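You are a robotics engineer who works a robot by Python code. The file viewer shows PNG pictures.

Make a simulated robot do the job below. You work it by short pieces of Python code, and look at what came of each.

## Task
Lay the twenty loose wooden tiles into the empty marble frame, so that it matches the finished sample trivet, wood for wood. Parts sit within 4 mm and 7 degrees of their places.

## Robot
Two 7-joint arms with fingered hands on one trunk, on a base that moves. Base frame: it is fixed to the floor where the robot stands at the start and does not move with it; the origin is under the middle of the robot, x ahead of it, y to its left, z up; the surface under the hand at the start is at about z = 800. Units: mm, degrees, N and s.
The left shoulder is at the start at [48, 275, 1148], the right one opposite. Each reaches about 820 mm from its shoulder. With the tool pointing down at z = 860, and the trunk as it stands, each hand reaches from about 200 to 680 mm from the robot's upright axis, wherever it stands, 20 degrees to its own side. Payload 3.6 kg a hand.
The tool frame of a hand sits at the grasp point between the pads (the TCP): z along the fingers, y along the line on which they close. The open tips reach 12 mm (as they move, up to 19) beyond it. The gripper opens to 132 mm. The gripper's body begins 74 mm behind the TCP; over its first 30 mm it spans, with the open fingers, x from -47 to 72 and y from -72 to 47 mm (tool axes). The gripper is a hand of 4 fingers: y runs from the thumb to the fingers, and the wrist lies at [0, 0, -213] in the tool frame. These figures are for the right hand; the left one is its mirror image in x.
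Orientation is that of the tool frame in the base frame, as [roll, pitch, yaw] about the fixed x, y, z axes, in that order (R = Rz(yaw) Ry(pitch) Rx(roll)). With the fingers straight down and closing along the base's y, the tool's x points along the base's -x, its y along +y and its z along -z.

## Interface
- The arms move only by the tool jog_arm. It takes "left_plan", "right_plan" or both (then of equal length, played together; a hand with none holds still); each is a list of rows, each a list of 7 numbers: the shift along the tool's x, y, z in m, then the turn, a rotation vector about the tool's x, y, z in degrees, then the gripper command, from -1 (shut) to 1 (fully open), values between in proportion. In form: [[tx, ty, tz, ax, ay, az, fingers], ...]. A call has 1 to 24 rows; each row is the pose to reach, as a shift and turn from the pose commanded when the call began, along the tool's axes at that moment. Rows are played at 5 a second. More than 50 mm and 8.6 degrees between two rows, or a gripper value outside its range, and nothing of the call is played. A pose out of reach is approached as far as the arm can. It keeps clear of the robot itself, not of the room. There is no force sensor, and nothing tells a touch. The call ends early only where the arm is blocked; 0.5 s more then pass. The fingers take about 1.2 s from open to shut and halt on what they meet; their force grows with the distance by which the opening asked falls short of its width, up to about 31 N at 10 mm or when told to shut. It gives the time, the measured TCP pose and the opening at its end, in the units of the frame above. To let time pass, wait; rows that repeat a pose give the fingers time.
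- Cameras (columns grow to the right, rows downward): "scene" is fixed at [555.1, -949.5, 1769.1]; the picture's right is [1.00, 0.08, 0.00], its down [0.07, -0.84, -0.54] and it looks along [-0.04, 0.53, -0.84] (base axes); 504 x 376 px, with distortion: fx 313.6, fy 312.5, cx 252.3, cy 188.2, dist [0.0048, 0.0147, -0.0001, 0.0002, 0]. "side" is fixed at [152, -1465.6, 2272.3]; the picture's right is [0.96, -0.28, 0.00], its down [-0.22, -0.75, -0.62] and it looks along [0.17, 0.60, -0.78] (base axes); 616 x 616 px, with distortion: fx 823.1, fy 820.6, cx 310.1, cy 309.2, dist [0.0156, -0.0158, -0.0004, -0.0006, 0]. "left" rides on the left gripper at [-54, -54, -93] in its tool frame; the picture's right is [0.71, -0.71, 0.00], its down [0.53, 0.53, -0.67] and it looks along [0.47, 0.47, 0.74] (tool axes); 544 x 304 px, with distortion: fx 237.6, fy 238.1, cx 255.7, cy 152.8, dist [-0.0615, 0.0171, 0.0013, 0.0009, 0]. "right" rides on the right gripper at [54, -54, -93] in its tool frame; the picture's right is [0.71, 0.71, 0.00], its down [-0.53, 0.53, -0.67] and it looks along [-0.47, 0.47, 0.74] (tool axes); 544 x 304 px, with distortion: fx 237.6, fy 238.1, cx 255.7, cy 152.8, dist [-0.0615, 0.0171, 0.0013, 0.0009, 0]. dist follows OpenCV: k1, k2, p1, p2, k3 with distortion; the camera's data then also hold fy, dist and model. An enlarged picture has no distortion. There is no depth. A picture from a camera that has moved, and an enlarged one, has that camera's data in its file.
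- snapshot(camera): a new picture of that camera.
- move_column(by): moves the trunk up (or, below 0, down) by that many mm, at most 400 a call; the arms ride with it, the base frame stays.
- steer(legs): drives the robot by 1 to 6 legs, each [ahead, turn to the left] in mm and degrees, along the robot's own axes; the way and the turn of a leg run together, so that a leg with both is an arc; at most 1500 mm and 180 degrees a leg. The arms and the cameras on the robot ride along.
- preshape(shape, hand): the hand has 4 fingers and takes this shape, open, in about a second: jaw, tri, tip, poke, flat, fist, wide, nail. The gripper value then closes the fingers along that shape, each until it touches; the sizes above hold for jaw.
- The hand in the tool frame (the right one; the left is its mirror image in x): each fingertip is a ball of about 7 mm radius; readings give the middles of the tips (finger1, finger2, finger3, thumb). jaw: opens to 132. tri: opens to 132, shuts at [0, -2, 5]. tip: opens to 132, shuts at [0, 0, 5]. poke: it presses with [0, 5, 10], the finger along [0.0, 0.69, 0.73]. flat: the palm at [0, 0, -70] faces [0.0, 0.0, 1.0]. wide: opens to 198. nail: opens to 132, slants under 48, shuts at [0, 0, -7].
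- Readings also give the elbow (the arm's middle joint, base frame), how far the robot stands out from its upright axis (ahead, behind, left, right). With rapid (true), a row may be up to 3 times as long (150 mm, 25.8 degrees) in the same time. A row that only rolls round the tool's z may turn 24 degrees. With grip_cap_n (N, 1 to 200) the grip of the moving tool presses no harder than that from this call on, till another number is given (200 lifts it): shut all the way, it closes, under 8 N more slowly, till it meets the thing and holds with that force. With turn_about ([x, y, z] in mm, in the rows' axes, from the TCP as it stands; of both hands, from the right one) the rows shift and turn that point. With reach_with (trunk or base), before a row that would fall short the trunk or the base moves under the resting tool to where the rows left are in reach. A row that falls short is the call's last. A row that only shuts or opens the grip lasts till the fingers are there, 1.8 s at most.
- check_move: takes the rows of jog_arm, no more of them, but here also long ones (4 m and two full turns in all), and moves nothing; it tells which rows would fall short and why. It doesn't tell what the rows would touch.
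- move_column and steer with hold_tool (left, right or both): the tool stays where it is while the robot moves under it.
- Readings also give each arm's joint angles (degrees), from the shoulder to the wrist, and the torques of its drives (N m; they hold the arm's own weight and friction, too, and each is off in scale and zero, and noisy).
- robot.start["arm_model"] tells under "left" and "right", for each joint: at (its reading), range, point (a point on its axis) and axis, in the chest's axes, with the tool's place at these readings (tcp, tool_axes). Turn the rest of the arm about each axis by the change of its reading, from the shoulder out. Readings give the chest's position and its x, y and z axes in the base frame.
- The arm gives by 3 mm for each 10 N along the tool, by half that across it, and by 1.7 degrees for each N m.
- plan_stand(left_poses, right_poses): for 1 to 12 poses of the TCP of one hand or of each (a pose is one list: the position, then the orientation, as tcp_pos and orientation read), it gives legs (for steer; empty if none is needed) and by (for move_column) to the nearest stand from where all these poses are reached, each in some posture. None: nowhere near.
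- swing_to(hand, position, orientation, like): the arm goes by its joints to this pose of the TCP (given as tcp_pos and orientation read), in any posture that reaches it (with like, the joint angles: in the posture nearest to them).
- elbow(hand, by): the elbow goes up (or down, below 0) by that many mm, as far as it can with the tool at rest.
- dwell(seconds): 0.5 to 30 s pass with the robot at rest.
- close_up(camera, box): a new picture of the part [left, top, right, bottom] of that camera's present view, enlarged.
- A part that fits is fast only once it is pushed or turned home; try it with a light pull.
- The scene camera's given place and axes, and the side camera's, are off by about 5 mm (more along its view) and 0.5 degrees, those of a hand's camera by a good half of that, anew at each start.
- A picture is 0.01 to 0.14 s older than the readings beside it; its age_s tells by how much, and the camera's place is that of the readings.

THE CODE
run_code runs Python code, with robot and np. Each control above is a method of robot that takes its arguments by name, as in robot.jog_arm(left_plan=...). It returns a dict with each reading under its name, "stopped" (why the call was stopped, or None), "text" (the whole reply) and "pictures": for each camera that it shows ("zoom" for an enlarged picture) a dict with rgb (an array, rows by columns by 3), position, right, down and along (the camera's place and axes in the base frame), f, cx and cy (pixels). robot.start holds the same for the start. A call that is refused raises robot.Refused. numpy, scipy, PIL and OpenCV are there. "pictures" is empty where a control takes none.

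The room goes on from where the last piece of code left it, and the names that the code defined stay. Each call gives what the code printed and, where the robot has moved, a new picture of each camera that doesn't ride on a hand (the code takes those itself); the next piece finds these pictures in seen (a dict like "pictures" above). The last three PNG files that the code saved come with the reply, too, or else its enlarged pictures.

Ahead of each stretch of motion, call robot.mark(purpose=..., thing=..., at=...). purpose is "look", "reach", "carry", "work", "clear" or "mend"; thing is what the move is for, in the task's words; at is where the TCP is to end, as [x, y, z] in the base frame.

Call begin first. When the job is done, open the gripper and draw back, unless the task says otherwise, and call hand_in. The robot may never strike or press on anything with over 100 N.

Request:
begin()

```text
The code runs in /workdir/runs/start0.
t: 0.0
left_tcp_pos: [417.1, -44.4, 1111.2]
left_orientation: [180.0, 0.0, -179.9]
left_gripper_width: 131.8
left_shape: jaw
left_fingertips: [[-73.1, -0.8, 5.5], [-0.6, 73.3, 4.9], [73.3, -0.3, 4.4], [0.1, -73.0, 5.4]]
left_joint angles: [109.4, 18.8, -61.4, 72.7, -76.8, 105.2, -9.6]
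left_joint torques: [13.17, 5.32, 7.52, -0.15, -0.16, 0.04, 0.09]
left_elbow: [341.0, 223.1, 1244.7]
right_tcp_pos: [313.6, -367.7, 1052.5]
right_orientation: [-180.0, 0.0, 180.0]
right_gripper_width: 132.1
right_shape: jaw
right_fingertips: [[72.0, 0.2, 4.8], [-0.4, 71.5, 5.8], [-72.2, -0.2, 5.3], [-0.5, -72.6, 5.1]]
right_joint angles: [48.7, 90.7, -17.1, 128.3, -68.2, 107.1, 145.6]
right_joint torques: [8.0, 5.69, 3.38, -1.72, 0.02, 0.02, -0.03]
right_elbow: [139.0, -576.7, 1171.4]
trunk travel left (down, up): [-400.0, 276.0]
robot x, y, heading: [1.2, -0.2, 0.1]
stands out: [497.0, 260.0, 345.0, 643.0]
chest position: [8.2, -0.5, 1123.0]
chest axes: [[0.9992, 0.0, -0.0388], [0.0, 1.0, 0.0001], [0.0388, -0.0001, 0.9992]]
at 0 s; pictures: scene, side
```

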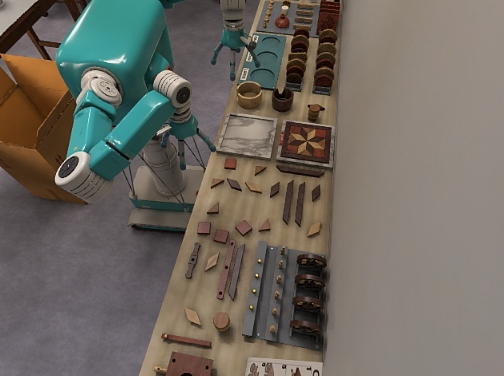

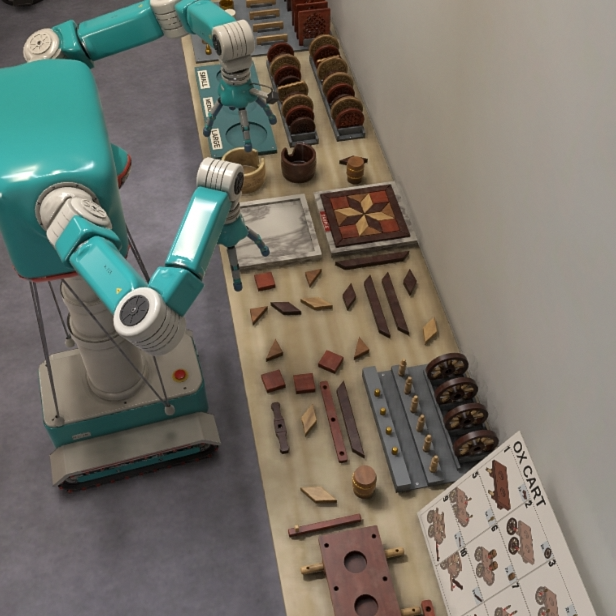

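```python
from PIL import Image
import cv2, json
print(robot.start.keys())
print(robot.start['pictures'].keys())
for k,v in robot.start['pictures'].items():
    print(k,{a:(b if a!='rgb' else b.shape) for a,b in v.items()})
z1=robot.close_up(camera='side',box=[220,165,430,285])
z2=robot.close_up(camera='side',box=[230,240,450,400])
z3=robot.close_up(camera='side',box=[240,360,430,550])
for i,z in enumerate([z1,z2,z3]):
    p=z['pictures']['zoom']
    print({a:(b if a!='rgb' else b.shape) for a,b in p.items()})
    Image.fromarray(p['rgb']).save(f'z{i}.png')
print(robot.start['arm_model'])
```

```text
dict_keys(['stopped', 'text', 't', 'left_tcp_pos', 'left_orientation', 'left_gripper_width', 'left_shape', 'left_fingertips', 'left_joint angles', 'left_joint torques', 'left_elbow', 'right_tcp_pos', 'right_orientation', 'right_gripper_width', 'right_shape', 'right_fingertips', 'right_joint angles', 'right_joint torques', 'right_elbow', 'trunk travel left (down, up)', 'robot x, y, heading', 'stands out', 'chest position', 'chest axes', 'pictures', 'arm_model'])
dict_keys(['scene', 'right', 'left', 'side'])
scene {'position': array([ 555.1, -949.5, 1769.1]), 'right': array([0.997 , 0.0778, 0.    ]), 'down': array([ 0.0656, -0.8414, -0.5364]), 'along': array([-0.0417,  0.5348, -0.844 ]), 'f': 313.6, 'cx': 252.3, 'cy': 188.2, 'fy': 312.5, 'dist': array([ 0.0048,  0.0147, -0.0001,  0.0002,  0.    ]), 'model': 'radial', 'age_s': 0.109, 'rgb': (376, 504, 3)}
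right {'position': array([ 260.9, -420.5, 1146.5]), 'right': array([-7.066e-01,  7.076e-01,  1.000e-04]), 'down': array([0.5265, 0.5255, 0.6683]), 'along': array([ 0.4728,  0.4722, -0.744 ]), 'f': 237.6, 'cx': 255.7, 'cy': 152.8, 'fy': 238.1, 'dist': array([-0.0615,  0.0171,  0.0013,  0.0009,  0.    ]), 'model': 'radial', 'age_s': 0.039, 'rgb': (304, 544, 3)}
left {'position': array([ 471.4,  -96.8, 1203.6]), 'right': array([-7.067e-01, -7.075e-01,  5.000e-04]), 'down': array([-0.5265,  0.5265,  0.6675]), 'along': array([-0.4726,  0.4714, -0.7446]), 'f': 237.6, 'cx': 255.7, 'cy': 152.8, 'fy': 238.1, 'dist': array([-0.0615,  0.0171,  0.0013,  0.0009,  0.    ]), 'model': 'radial', 'age_s': 0.036, 'rgb': (304, 544, 3)}
side {'position': array([  152. , -1465.6,  2272.3]), 'right': array([ 0.9598, -0.2807,  0.    ]), 'down': array([-0.2194, -0.7504, -0.6235]), 'along': array([ 0.175 ,  0.5985, -0.7818]), 'f': 823.1, 'cx': 310.1, 'cy': 309.2, 'fy': 820.6, 'dist': array([ 0.0156, -0.0158, -0.0004, -0.0006,  0.    ]), 'model': 'radial', 'age_s': 0.111, 'rgb': (616, 616, 3)}
{'position': array([  152. , -1465.6,  2272.3]), 'right': array([ 0.9598, -0.2807,  0.    ]), 'down': array([-0.2194, -0.7504, -0.6235]), 'along': array([ 0.175 ,  0.5985, -0.7818]), 'f': 2414.6, 'cx': 264.1, 'cy': 555.6, 'age_s': 0.111, 'rgb': (616, 616, 3)}
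{'position': array([  152. , -1465.6,  2272.3]), 'right': array([ 0.9598, -0.2807,  0.    ]), 'down': array([-0.2194, -0.7504, -0.6235]), 'along': array([ 0.175 ,  0.5985, -0.7818]), 'f': 2305.0, 'cx': 224.2, 'cy': 277.4, 'age_s': 0.111, 'rgb': (616, 616, 3)}
{'position': array([  152. , -1465.6,  2272.3]), 'right': array([ 0.9598, -0.2807,  0.    ]), 'down': array([-0.2194, -0.7504, -0.6235]), 'along': array([ 0.175 ,  0.5985, -0.7818]), 'f': 2663.7, 'cx': 227.3, 'cy': -165.0, 'age_s': 0.111, 'rgb': (616, 616, 3)}
{'left': {'at': [109.38, 18.77, -61.37, 72.73, -76.76, 105.23, -9.55], 'range': [[-66.0, 170.0], [-23.0, 147.0], [-147.0, 147.0], [2.0, 144.0], [-164.0, 164.0], [-115.0, 115.0], [-172.0, 172.0]], 'point': [[19.0, 214.6, 1.5], [38.0, 274.8, 27.1], [126.2, 268.1, 57.6], [328.1, 224.0, 134.0], [369.4, 142.8, 166.2], [398.7, -43.6, 218.9], [400.8, -43.6, 163.9]], 'axis': [[0.0002, -0.9554, -0.2955], [-0.3326, -0.2787, 0.901], [-0.9427, 0.0716, -0.3258], [0.3045, -0.2142, -0.9281], [-0.1498, 0.9515, -0.2688], [0.9854, 0.166, 0.0383], [-0.0388, 0.0001, 0.9992]], 'slides': [False, False, False, False, False, False, False], 'tcp': [407.0, -43.6, 6.2], 'tool_axes': [[-0.9992, 0.0, -0.0388], [0.0, 1.0, -0.0001], [0.0388, -0.0001, -0.9992]]}, 'right': {'at': [48.67, 90.67, -17.11, 128.35, -68.22, 107.1, 145.6], 'range': [[-66.0, 170.0], [-23.0, 147.0], [-147.0, 147.0], [2.0, 144.0], [-164.0, 164.0], [-115.0, 115.0], [-172.0, 172.0]], 'point': [[19.0, -214.5, 1.5], [34.1, -280.5, 8.0], [54.1, -371.4, 17.8], [125.3, -576.7, 54.6], [194.1, -521.9, 94.7], [297.6, -367.5, 156.4], [299.7, -367.5, 101.4]], 'axis': [[-0.0002, -0.9553, 0.2956], [-0.6599, -0.2219, -0.7179], [0.2134, -0.9714, 0.1041], [-0.4945, -0.0155, 0.8691], [0.5284, 0.7885, 0.3147], [-0.8243, 0.5652, -0.032],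 [0.0387, -0.0001, -0.9993]], 'slides': [False, False, False, False, False, False, False], 'tcp': [305.8, -367.6, -56.4], 'tool_axes': [[-0.9993, 0.0002, -0.0387], [0.0002, 1.0, -0.0001], [0.0387, -0.0001, -0.9993]]}}
at 0 s; pictures: z0.png, z1.png, z2.png
```

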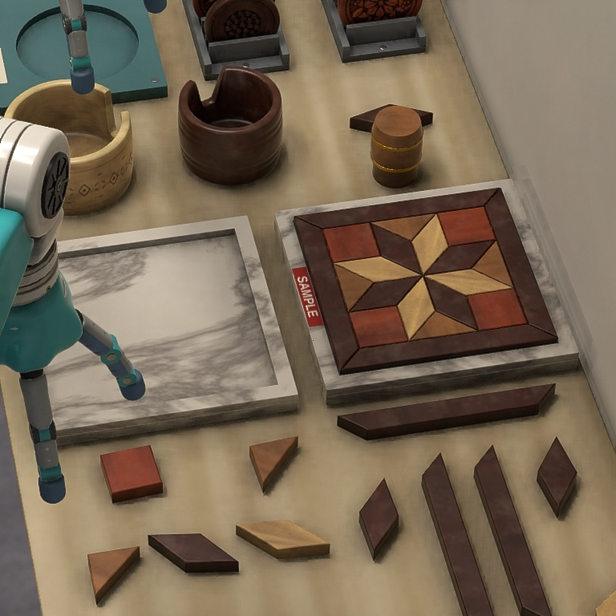

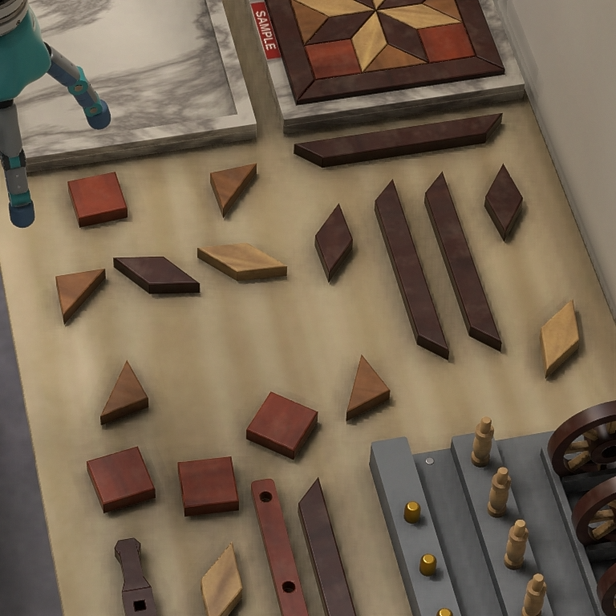

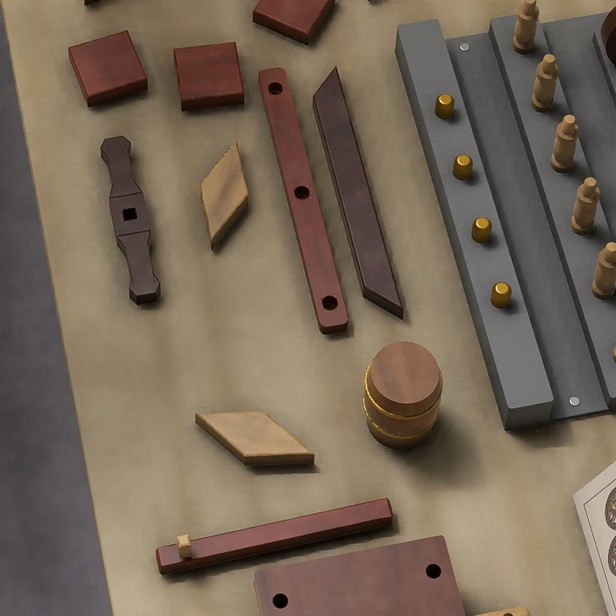

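```python
S=robot.start['pictures']
a=np.vstack([S['right']['rgb'],S['left']['rgb']])
Image.fromarray(a).resize((1088,1216),Image.LANCZOS).save('a.png')
z=robot.close_up(camera='scene',box=[200,80,350,200]);Image.fromarray(z['pictures']['zoom']['rgb']).save('b.png')
z=robot.close_up(camera='side',box=[310,160,420,270]);Image.fromarray(z['pictures']['zoom']['rgb']).save('c.png')
```

```text
at 0 s; pictures: a.png, b.png, c.png
```

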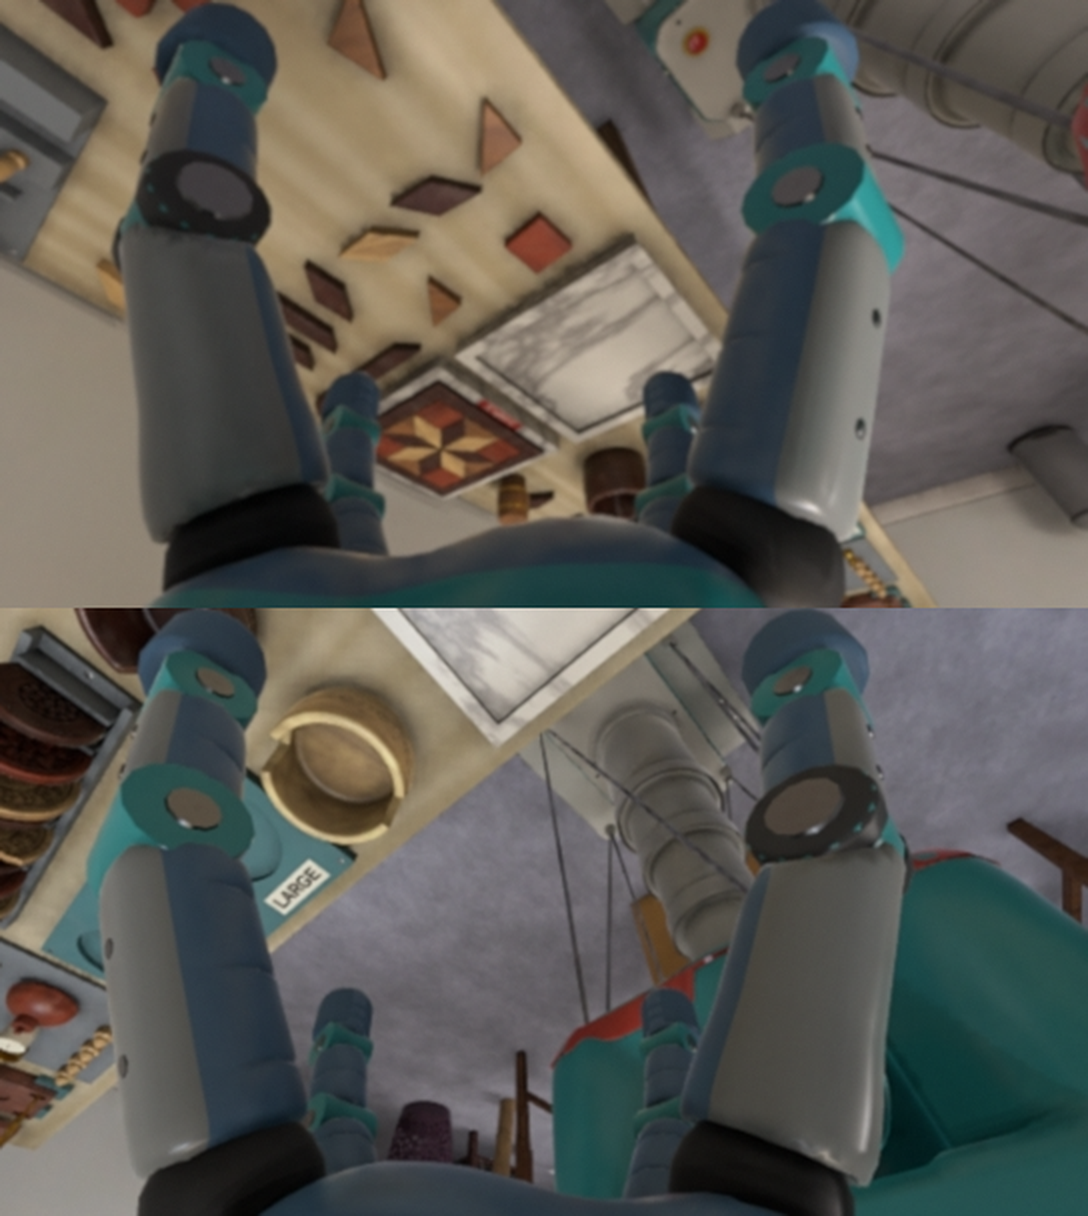

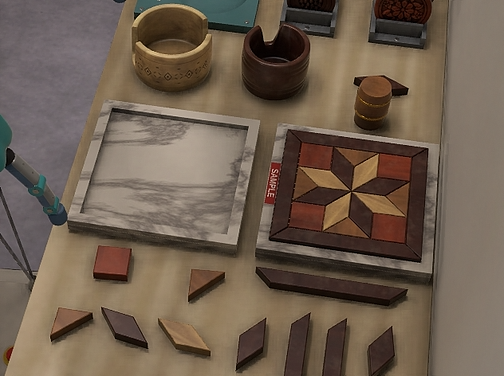

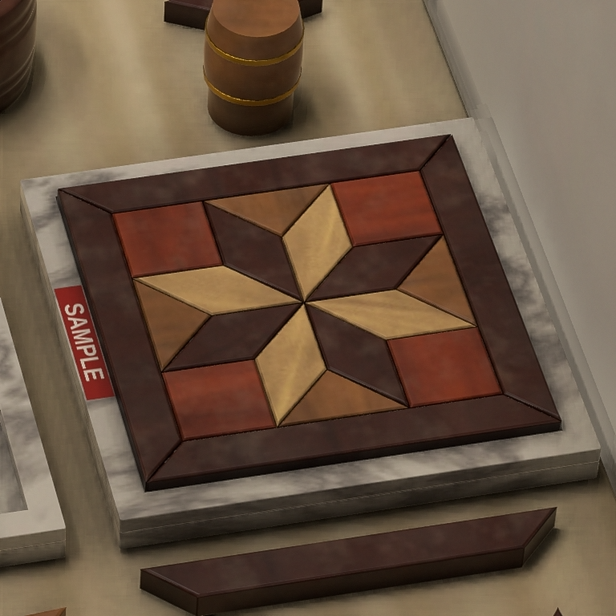

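```python
import pickle, time
from scipy.spatial.transform import Rotation as Rot
def camR(p): return np.array([p['right'],p['down'],p['along']],float)
def proj(p,X):
    X=np.asarray(X,float); q=(X-p['position'])@camR(p).T
    x=q[...,0]/q[...,2]; y=q[...,1]/q[...,2]
    if 'dist' in p and p['dist'] is not None:
        k1,k2,p1,p2,k3=p['dist']; r2=x*x+y*y
        rad=1+k1*r2+k2*r2*r2+k3*r2**3
        x,y=x*rad+2*p1*x*y+p2*(r2+2*x*x), y*rad+p1*(r2+2*y*y)+2*p2*x*y
    return np.stack([p['f']*x+p['cx'],p.get('fy',p['f'])*y+p['cy']],-1)
def ray(p,uv):
    uv=np.asarray(uv,float).reshape(-1,2)
    K=np.array([[p['f'],0,p['cx']],[0,p.get('fy',p['f']),p['cy']],[0,0,1]])
    d=np.asarray(p['dist'],float) if p.get('dist') is not None else np.zeros(5)
    n=cv2.undistortPointsIter(uv.reshape(-1,1,2),K,d,None,None,(3,50,1e-9)).reshape(-1,2)
    v=np.c_[n,np.ones(len(n))]@camR(p)
    return v/np.linalg.norm(v,axis=1,keepdims=True)
def onz(p,uv,z):
    v=ray(p,uv); t=(z-p['position'][2])/v[:,2]
    return p['position']+v*t[:,None]
def ortho(ps,x0,x1,y0,y1,z,s):
    # picture: right = +x, down = -y ; s px per mm
    xs=x0+(np.arange(int((x1-x0)*s))+.5)/s; ys=y1-(np.arange(int((y1-y0)*s))+.5)/s
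    X,Y=np.meshgrid(xs,ys); P=np.stack([X,Y,np.full_like(X,z)],-1)
    out=np.zeros(X.shape+(3,),np.float32); W=np.zeros(X.shape,np.float32)
    for p in ps:
        uv=proj(p,P).astype(np.float32); h,w=p['rgb'].shape[:2]
        m=np.minimum(np.minimum(uv[...,0],w-1-uv[...,0]),np.minimum(uv[...,1],h-1-uv[...,1]))
        m=np.clip(m,0,30)*(((P-p['position'])@np.array(p['along']))>1)
        im=cv2.remap(p['rgb'],uv[...,0],uv[...,1],cv2.INTER_CUBIC)
        out+=im*m[...,None]; W+=m
    return (out/np.maximum(W,1e-6)[...,None]).clip(0,255).astype(np.uint8)
def zoom(cam,box): return robot.close_up(camera=cam,box=[int(b) for b in box])['pictures']['zoom']
side0=[zoom('side',[x,y,x+104,y+104]) for y in range(140,500,88) for x in range(205,400,88)]
scene0=[zoom('scene',[x,y,x+84,y+63]) for y in range(85,320,52) for x in range(170,320,72)]
print(len(side0),len(scene0),side0[0]['f'],scene0[0]['f'])
o1=ortho(side0,300,800,-900,-50,810,1.6);o2=ortho(scene0,300,800,-900,-50,810,1.6)
Image.fromarray(np.hstack([o1,o2])).save('a.png')
```

```text
15 15 4866.9 1870.5
at 0 s; pictures: a.png
```

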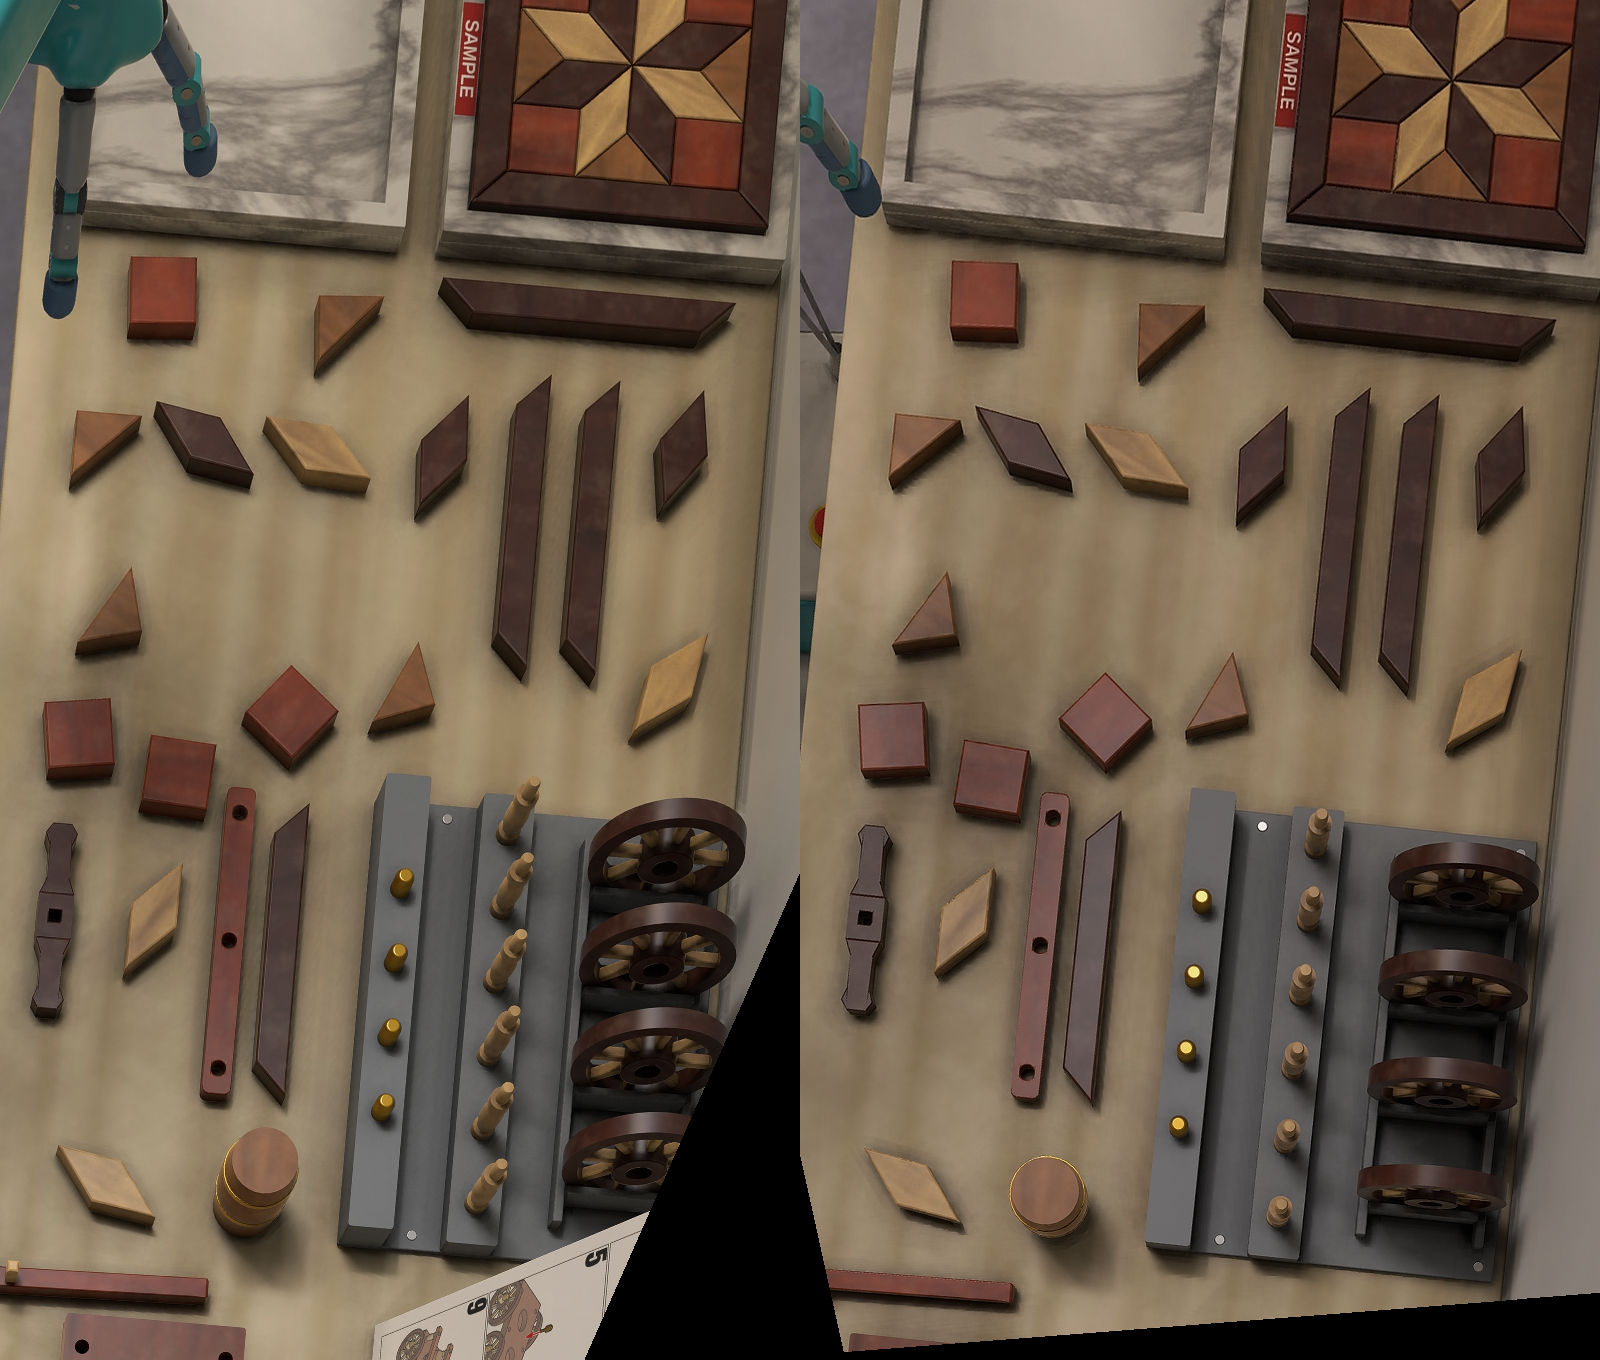

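```python
o1=ortho(side0,330,850,-260,160,820,2.6);o2=ortho(scene0,330,850,-260,160,820,2.6)
Image.fromarray(o1).save('a.png');Image.fromarray(o2).save('b.png')
```

```text
at 0 s; pictures: a.png, b.png
```

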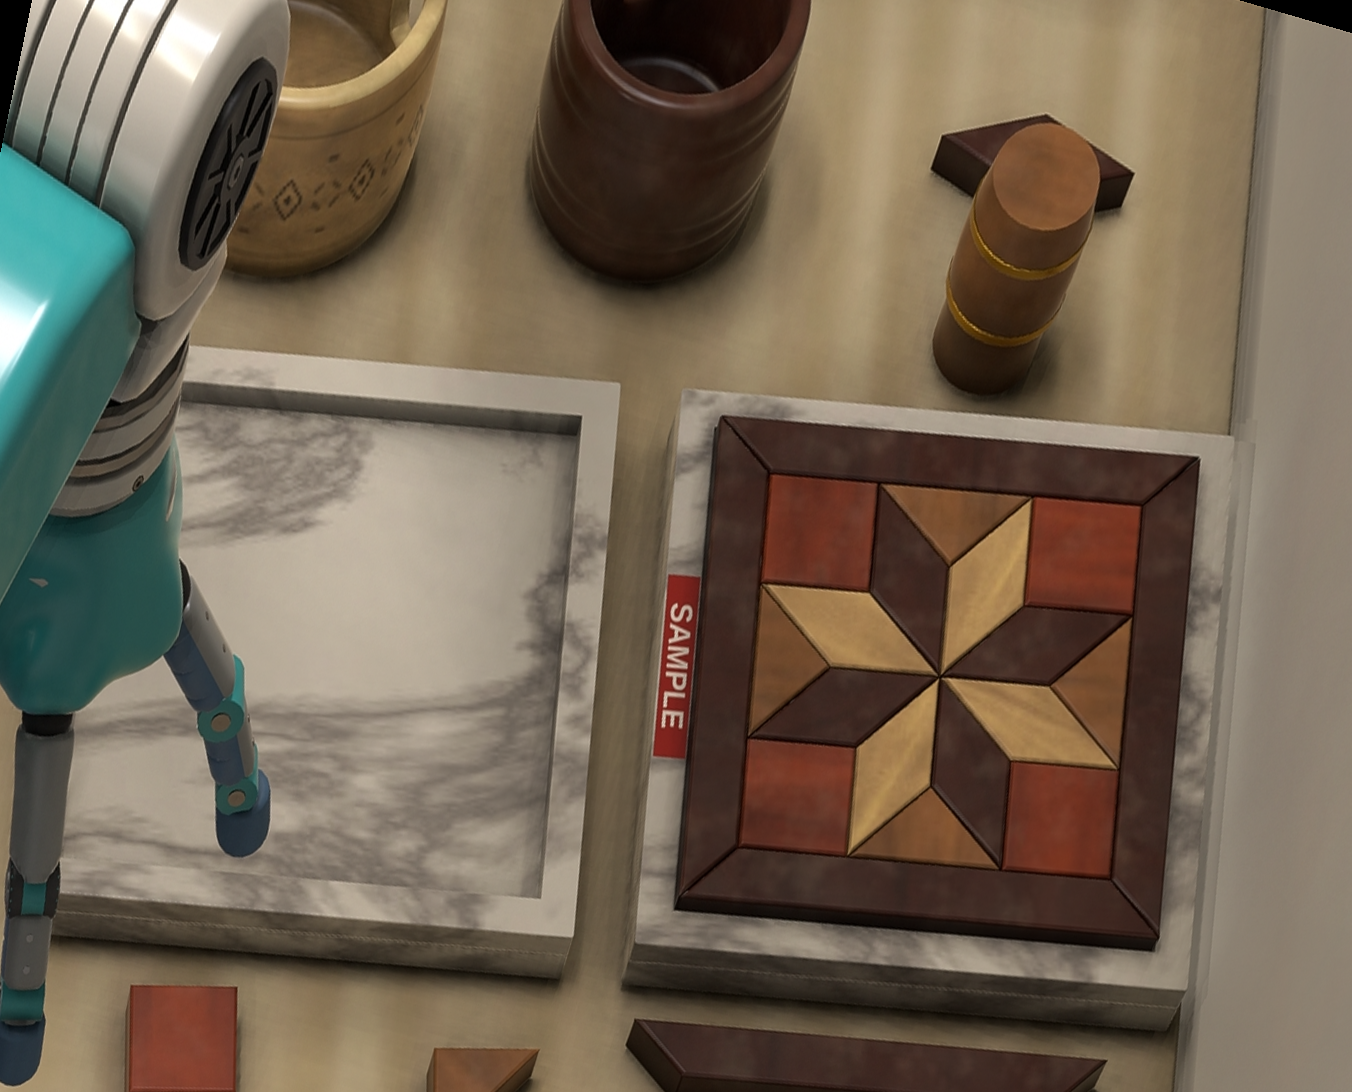

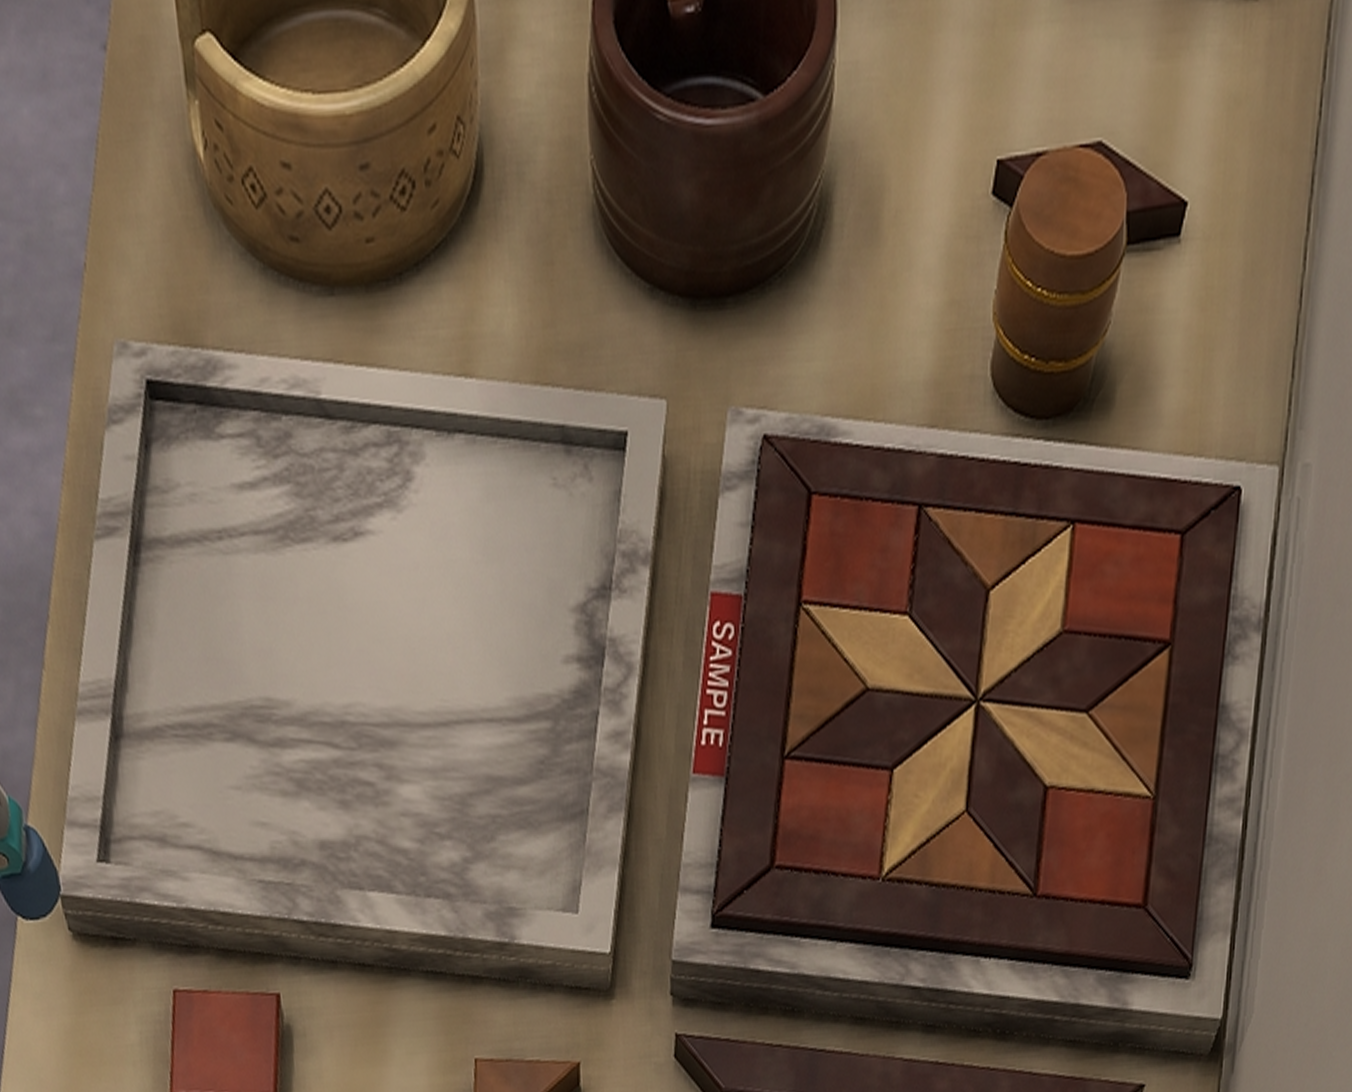

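```python
def mosaic(cam,box,w,h,ov=0.15):
    x0,y0,x1,y1=box
    nx=max(1,int(np.ceil((x1-x0-w)/(w*(1-ov))))+1); ny=max(1,int(np.ceil((y1-y0-h)/(h*(1-ov))))+1)
    return [zoom(cam,[x,y,x+w,y+h]) for y in np.linspace(y0,max(y0,y1-h),ny) for x in np.linspace(x0,max(x0,x1-w),nx)]
t=time.time()
right0=mosaic('right',[0,0,400,280],136,76)
left0=mosaic('left',[100,0,380,120],136,76)
print(time.time()-t,len(right0),len(left0),right0[0]['rgb'].shape,right0[0]['f'])
o1=ortho(right0,300,850,-560,160,812,1.8);o2=ortho(left0,300,650,-260,160,818,2.0)
Image.fromarray(o1).save('a.png');Image.fromarray(o2).save('b.png')
z=zoom('side',[240,255,344,359]);Image.fromarray(z['rgb']).resize((1232,1232),Image.LANCZOS).save('c.png')
```

```text
10.805430173873901 20 6 (307, 544, 3) 863.5
at 0 s; pictures: a.png, b.png, c.png
```

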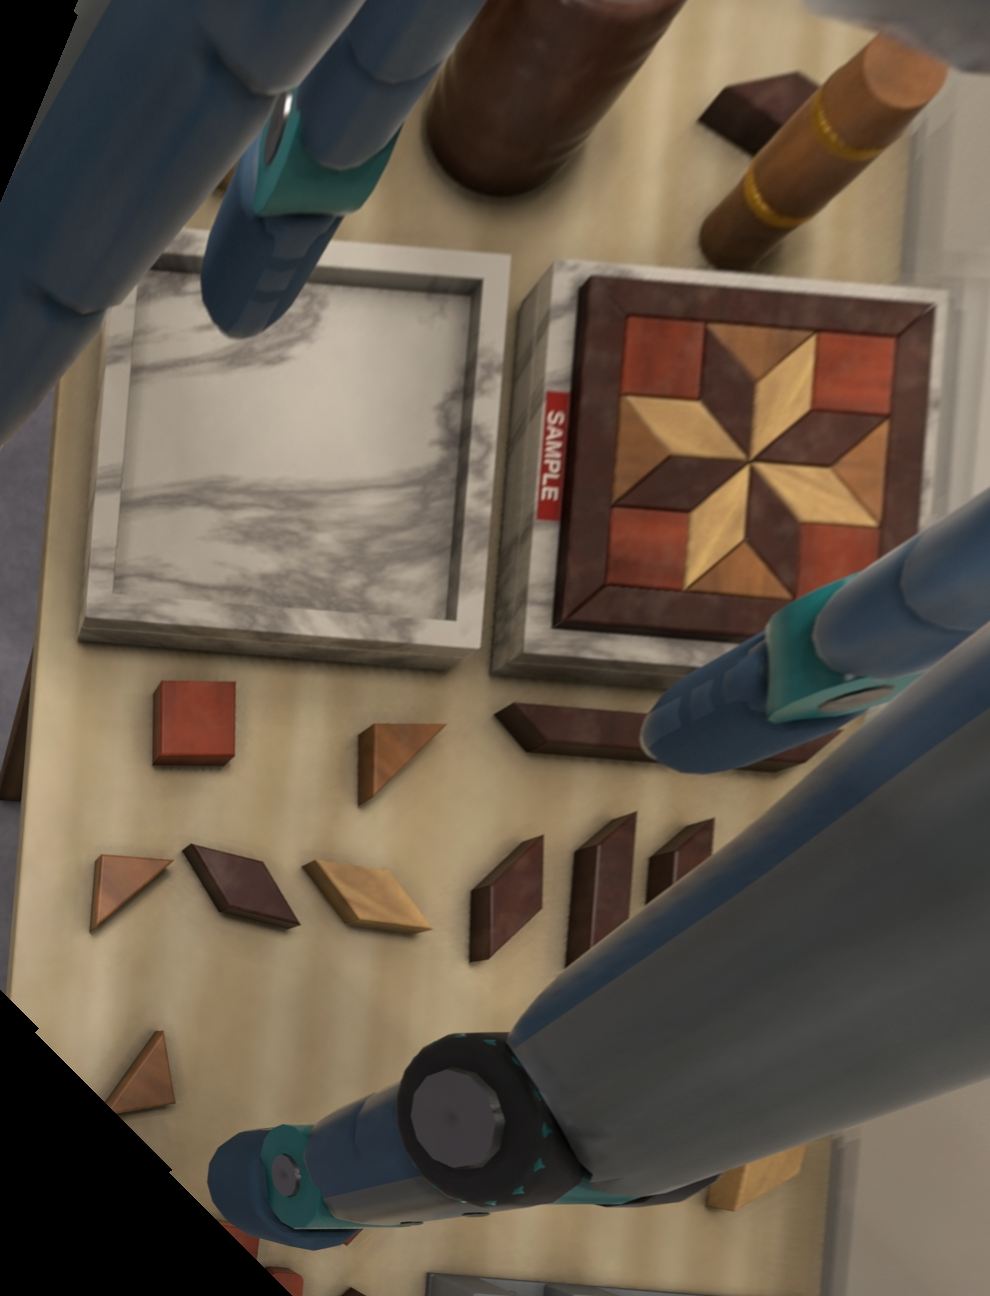

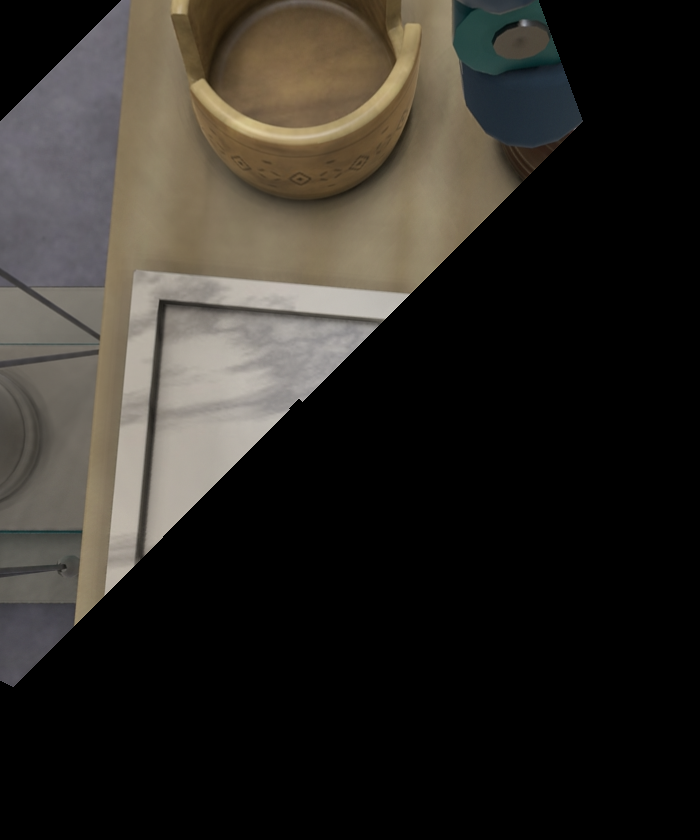

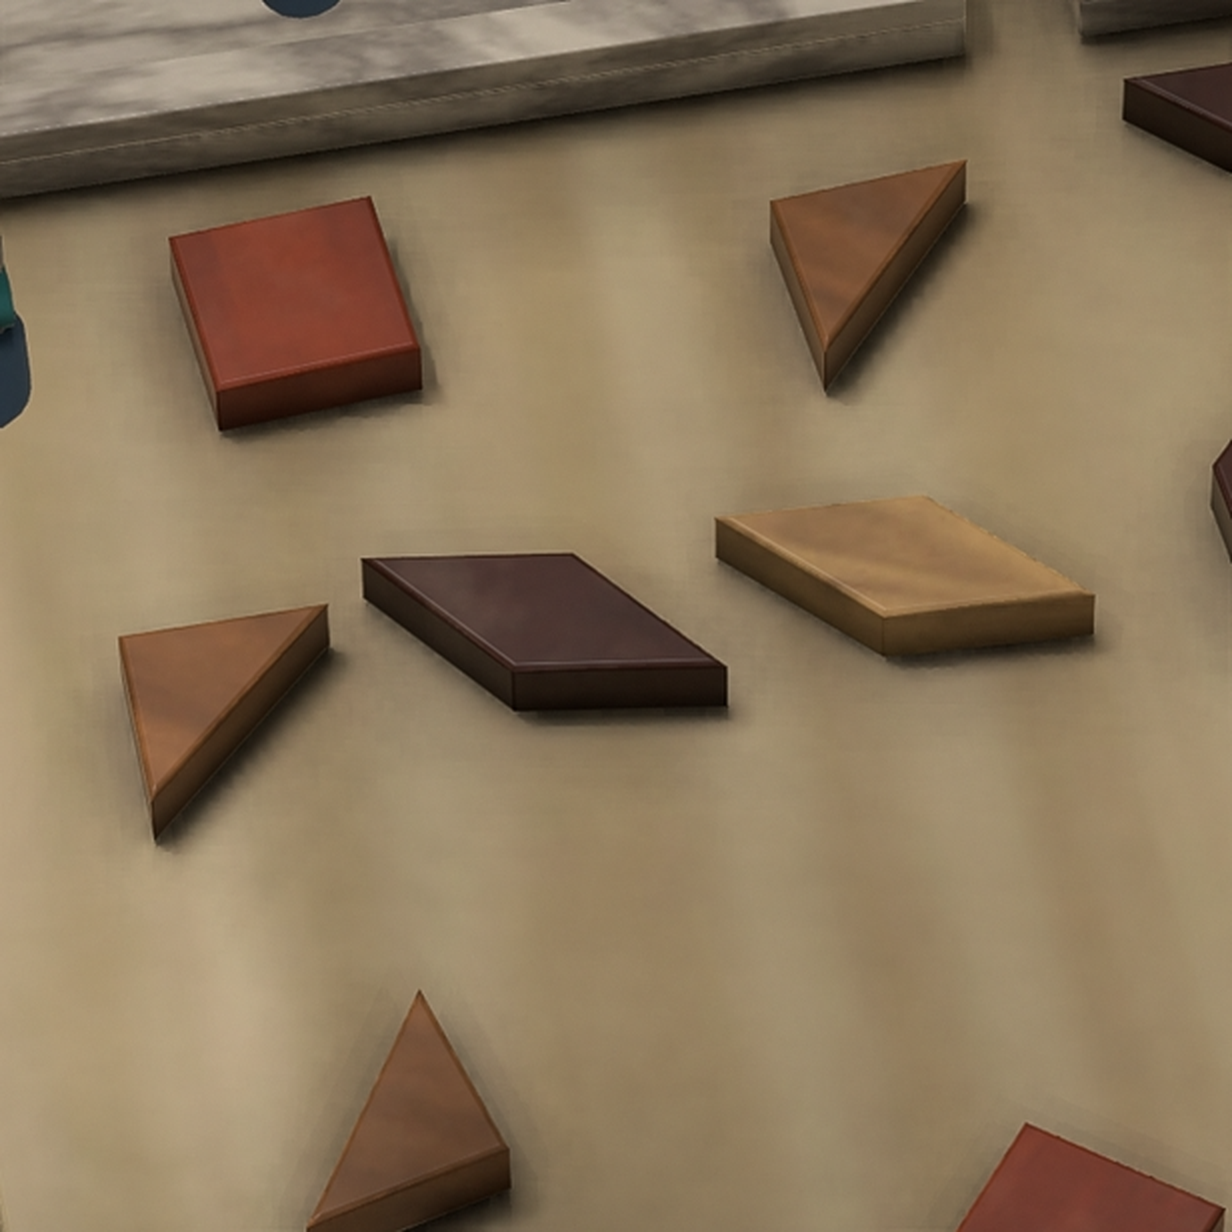

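```python
from scipy.optimize import least_squares
def Rrpy(o): return Rot.from_euler('xyz',o,degrees=True).as_matrix()
def o2w(px,py,x0,y1,s,z): return np.array([x0+(px+.5)/s,y1-(py+.5)/s,z])
def nrm(p,X):
    q=(np.asarray(X)-p['position'])@camR(p).T; return q[...,:2]/q[...,2:]
A=lambda u,v:('side',nrm(S['side'],o2w(u,v,300,-50,1.6,810)))
B=lambda u,v:('scene',nrm(S['scene'],o2w(u-800,v,300,-50,1.6,810)))
C=lambda u,v:('right',nrm(S['right'],o2w(u,v,300,160,1.8,812)))
A2=lambda u,v:('side',nrm(S['side'],o2w(u,v,330,160,2.6,820)))
B2=lambda u,v:('scene',nrm(S['scene'],o2w(u,v,330,160,2.6,820)))
D=lambda u,v:('left',nrm(S['left'],o2w(u,v,300,160,2.0,818)))
# (height class, observations)
pts=[('t',[A(131,257),B(952,261),C(162,681)]),('t',[A(197,257),B(1018,263),C(236,682)]),('t',[A(196,322),B(1017,328),C(235,755)]),
('t',[A(44,702),B(859,705)]),('t',[A(110,698),B(924,702)]),('t',[A(291,666),B(1106,673)]),('t',[A(338,712),B(1152,720)]),
('t',[A(320,296),B(1141,304),C(373,724)]),('t',[A(383,296),B(1204,306),C(446,725)]),('t',[A(77,411),B(896,414),C(100,854)]),
('t',[A(58,1146),B(865,1148)]),('t',[A(443,278),B(1265,289),C(513,703)]),('t',[A(736,303),B(1555,320)]),('t',[A(551,376),B(1369,388),C(636,812)]),
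('t',[A(707,633),B(1521,650)]),('t',[A(469,395),B(1287,406),C(543,835)]),('t',[A(131,568),B(947,572),C(163,1031)]),('t',[A(309,803),B(1121,812)]),
('s',[A2(940,677),B2(978,700),C(749,461)]),('s',[A2(722,416),B2(764,435),C(593,277)]),('s',[A2(1199,457),B2(1241,487),C(936,308)]),('s',[A2(1159,934),B2(1190,964)]),('s',[A2(679,893),B2(714,912),C(565,620)]),
('f',[A2(620,383),B2(666,400),C(510,254)]),('f',[A2(574,937),B2(611,951),C(480,647)]),('f',[A2(582,416),B2(628,431),C(481,279)]),('f',[A2(541,898),B2(578,913),C(456,620)]),
('f',[B2(62,896),C(86,616)]),('f',[B2(97,861),C(113,592)]),('f',[B2(117,342),D(135,270)]),('f',[B2(146,379),D(159,299)])]
cams=['scene','side','right','left']
def corr(p,c):
    # c: 3 shifts along camera axes (mm), 3 turns about camera axes (deg)
    R=camR(p); q=dict(p); q['position']=p['position']+c[:3]@R
    R2=Rot.from_rotvec(c[3:],degrees=True).as_matrix().T@R
    q['right'],q['down'],q['along']=R2; return q
def tri0(ob,z):
    c,n=ob[0]; p=S[c]; v=np.r_[n,1]@camR(p); return (p['position']+v*(z-p['position'][2])/v[2])[:2]
x0=np.r_[np.zeros(24),812,822,818,np.ravel([tri0(ob,815) for k,ob in pts])]
sig={'scene':[4,4,7,.35,.35,.35],'side':[4,4,7,.35,.35,.35],'right':[2,2,3,.2,.2,.2],'left':[2,2,3,.2,.2,.2]}
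def res(x):
    P={c:corr(S[c],x[6*i:6*i+6]) for i,c in enumerate(cams)}; zz=dict(zip('tsf',x[24:27])); r=[]
    for i,(k,ob) in enumerate(pts):
        X=np.r_[x[27+2*i:29+2*i],zz[k]]
        for c,n in ob: r+=list((nrm(P[c],X)-n)*np.linalg.norm(X-P[c]['position'])/0.6)
    for i,c in enumerate(cams): r+=list(x[6*i:6*i+6]/sig[c])
    return np.array(r)
sol=least_squares(res,x0,loss='soft_l1')
np.set_printoptions(precision=2,suppress=True,linewidth=160)
print(sol.x[:24].reshape(4,6),sol.x[24:27],np.std(sol.fun))
CC={c:sol.x[6*i:6*i+6].copy() for i,c in enumerate(cams)}
print(sol.x[27:].reshape(-1,2))
cov=np.linalg.inv(sol.jac.T@sol.jac);print(np.sqrt(np.diag(cov))[:31])
```

```text
[[-0.28 -3.02 -2.17 -0.17 -0.16 -0.76]
 [ 3.51  0.87  0.7  -0.03  0.21  0.18]
 [-0.24 -0.07  1.09 -0.15 -0.2   0.32]
 [ 0.71  0.46  0.62 -0.04  0.04  0.02]] [814.19 828.2  821.38] 0.4785890774552517
[[ 391.36 -219.5 ]
 [ 432.35 -220.03]
 [ 431.79 -260.38]
 [ 336.23 -496.16]
 [ 377.   -493.78]
 [ 489.98 -474.14]
 [ 519.06 -502.94]
 [ 508.74 -244.05]
 [ 548.24 -244.68]
 [ 357.14 -314.99]
 [ 343.53 -772.19]
 [ 585.72 -233.17]
 [ 767.64 -249.7 ]
 [ 652.3  -294.02]
 [ 748.9  -455.33]
 [ 601.16 -306.07]
 [ 390.54 -412.77]
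 [ 500.55 -560.09]
 [ 698.75 -113.96]
 [ 616.02  -14.83]
 [ 798.41  -31.56]
 [ 781.71 -213.27]
 [ 599.15 -196.85]
 [ 578.69    5.32]
 [ 560.35 -206.98]
 [ 563.95   -7.25]
 [ 547.57 -192.32]
 [ 348.47 -188.88]
 [ 362.51 -175.73]
 [ 367.33   23.55]
 [ 378.96    9.3 ]]
[2.97 3.35 3.73 0.15 0.15 0.23 4.31 3.32 5.86 0.11 0.14 0.22 1.69 1.76 2.42 0.16 0.19 0.23 1.94 1.83 2.97 0.19 0.2  0.2  3.23 3.46 3.36 1.83 2.13 1.84 2.18]
at 0 s; pictures: none, as the robot has not moved
```

```python
from scipy.ndimage import map_coordinates, gaussian_filter, gaussian_filter1d
G=dict(sq=41.0,tri=40.5,rh=41.0,L=182.,w=20.,he=12.5,zt=801.7,fi=93.,fo=106.5,fz=821.4,ff=813.4,sz=828.,so=91.5)
def shape(kind,G=None):
    G=G or globals()['G']
    if kind=='S': a=G['sq']/2; return np.array([[-a,-a],[a,-a],[a,a],[-a,a]])
    if kind=='T': h=G['tri']/2**.5; return np.array([[-h,-h/3],[h,-h/3],[0,2*h/3]])
    if kind in 'DL': a=G['rh']; c,s=a*np.cos(np.pi/8),a*np.sin(np.pi/8); return np.array([[-c,0],[0,-s],[c,0],[0,s]])
    if kind=='B': L,w=G['L']/2,G['w']; return np.array([[-L,-w/2],[L,-w/2],[L-w,w/2],[-L+w,w/2]])
def R2(t): t=np.radians(t); return np.array([[np.cos(t),-np.sin(t)],[np.sin(t),np.cos(t)]])
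def poly(name,pose,G=None): return shape(name[0],G)@R2(pose[2]).T+np.asarray(pose[:2])
def fitpose(name,W,idx=None):
    L=shape(name[0]); W=np.asarray(W)[:,:2]
    if idx is not None: L=L[idx]
    a=L-L.mean(0); b=W-W.mean(0); t=np.degrees(np.arctan2((a[:,0]*b[:,1]-a[:,1]*b[:,0]).sum(),(a*b).sum()))
    return np.r_[W.mean(0)-R2(t)@L.mean(0),t]
Pside=corr(S['side'],CC['side'])
def fromA(l,f=A,z=814.2):
    out=[]
    for u,v in l:
        n=f(u,v)[1]; d=np.r_[n,1]@camR(Pside); out.append(Pside['position']+d*(z-Pside['position'][2])/d[2])
    return np.array(out)
ini={'S1':[(130,322),(196,322),(197,257),(131,257)],'S2':[(48,768),(114,763),(110,698),(44,702)],'S3':[(143,801),(208,809),(216,744),(151,736)],'S4':[(292,758),(338,712),(291,666),(245,712)],
'T1':[(319,361),(383,296),(320,296)],'T2':[(73,475),(141,415),(77,411)],'T3':[(131,568),(78,641),(141,630)],'T4':[(418,642),(371,720),(434,704)],
'D1':[(157,401),(192,459),(253,472),(218,413)],'D2':[(420,505),(467,460),(469,395),(422,440)],'D3':[(662,505),(708,455),(703,390),(658,440)],
'L1':[(266,417),(305,472),(370,478),(331,423)],'L2':[(634,730),(695,697),(707,633),(648,668)],'L3':[(126,968),(178,928),(182,863),(131,903)],'L4':[(58,1146),(92,1203),(154,1215),(120,1158)],
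'B1':[(736,303),(443,278),(474,312),(701,331)],'B2':[(527,668),(551,376),(516,405),(497,632)],'B3':[(595,673),(620,381),(585,410),(565,637)],'B4':[(285,1095),(309,803),(274,832),(255,1059)]}
T={k:fitpose(k,fromA(v)) for k,v in ini.items()}
T['D4']=fitpose('D4',fromA([(943,137),(1135,173),(1047,115)],A2),[0,2,3])
FR=np.array([463.6,-91.7,-5.0]); SM=np.array([698.75,-113.96,-5.2])
def sq(h,pose): return np.array([[-h,-h],[h,-h],[h,h],[-h,h]])@R2(pose[2]).T+pose[:2]
def edges_tile(name,pose,cam,G,z0=None):
    P=poly(name,pose,G); z0=G['zt'] if z0 is None else z0; E=[]
    for i in range(len(P)):
        a,b=P[i],P[(i+1)%len(P)]; n=np.array([b[1]-a[1],a[0]-b[0]]); n/=np.linalg.norm(n)
        v=cam-np.r_[(a+b)/2,z0]; fr=n@v[:2]/abs(v[2])
        E.append((('top',i),np.r_[a,z0+G['he']],np.r_[b,z0+G['he']],fr))
        E.append((('bot',i),np.r_[a,z0],np.r_[b,z0],fr))
    return E
def edges_frame(pose,cam,G):
    E=[]
    for tag,h,z,sg in [('fo',G['fo'],G['fz'],1),('fi',G['fi'],G['fz'],-1),('ff',G['fi'],G['ff'],-1),('fb',G['fo'],G['zt'],1)]:
        P=sq(h,pose)
        for i in range(4):
            a,b=P[i],P[(i+1)%4]; n=sg*np.array([b[1]-a[1],a[0]-b[0]]); n/=np.linalg.norm(n)
            v=cam-np.r_[(a+b)/2,z]; E.append(((tag,i),np.r_[a,z],np.r_[b,z],n@v[:2]/abs(v[2])))
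    return E
def draw(ps,T,x0,x1,y0,y1,z,s,extra=[]):
    im=ortho(ps,x0,x1,y0,y1,z,s).copy()
    def px(P): return np.round(np.c_[(P[:,0]-x0)*s-.5,(y1-P[:,1])*s-.5]*16).astype(np.int32)
    for k,p in T.items():
        cv2.polylines(im,[px(poly(k,p))],True,(0,255,0),1,cv2.LINE_AA,4)
        cv2.putText(im,k,tuple((px(p[None,:2])[0]//16+[-10,5]).tolist()),0,.5,(255,255,255),1,cv2.LINE_AA)
    for P in extra: cv2.polylines(im,[px(np.asarray(P))],True,(0,255,255),1,cv2.LINE_AA,4)
    return im
def cor(ps,cam): return [corr(p,CC[cam]) for p in ps]
Image.fromarray(draw(cor(side0,'side'),T,300,850,-860,140,814.2,1.5,[sq(93,FR)])).save('a.png')
for k in T: print(k,T[k])
```

```text
S1 [ 411.48 -239.59   -0.68]
S2 [ 357.64 -515.16    3.45]
S3 [ 420.1  -540.15   -7.26]
S4 [ 490.   -502.8    45.06]
T1 [ 521.69 -257.56   44.75]
T2 [ 369.68 -329.11   41.17]
T3 [ 381.42 -440.74 -125.98]
T4 [ 562.39 -488.58 -121.11]
D1 [ 436.91 -331.    -35.63]
D2 [ 585.98 -340.16   65.74]
D3 [ 734.34 -339.22   70.56]
L1 [ 507.22 -338.28  -30.23]
L2 [ 726.39 -485.12   53.62]
L3 [ 403.98 -629.08   61.68]
L4 [ 373.2  -793.89  -35.35]
B1 [ 676.03 -250.94  174.94]
B2 [ 634.51 -384.08   85.  ]
B3 [ 677.15 -387.37   84.78]
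B4 [ 482.66 -649.18   84.99]
D4 [743.01  99.69 -10.87]
at 0 s; pictures: a.png
```

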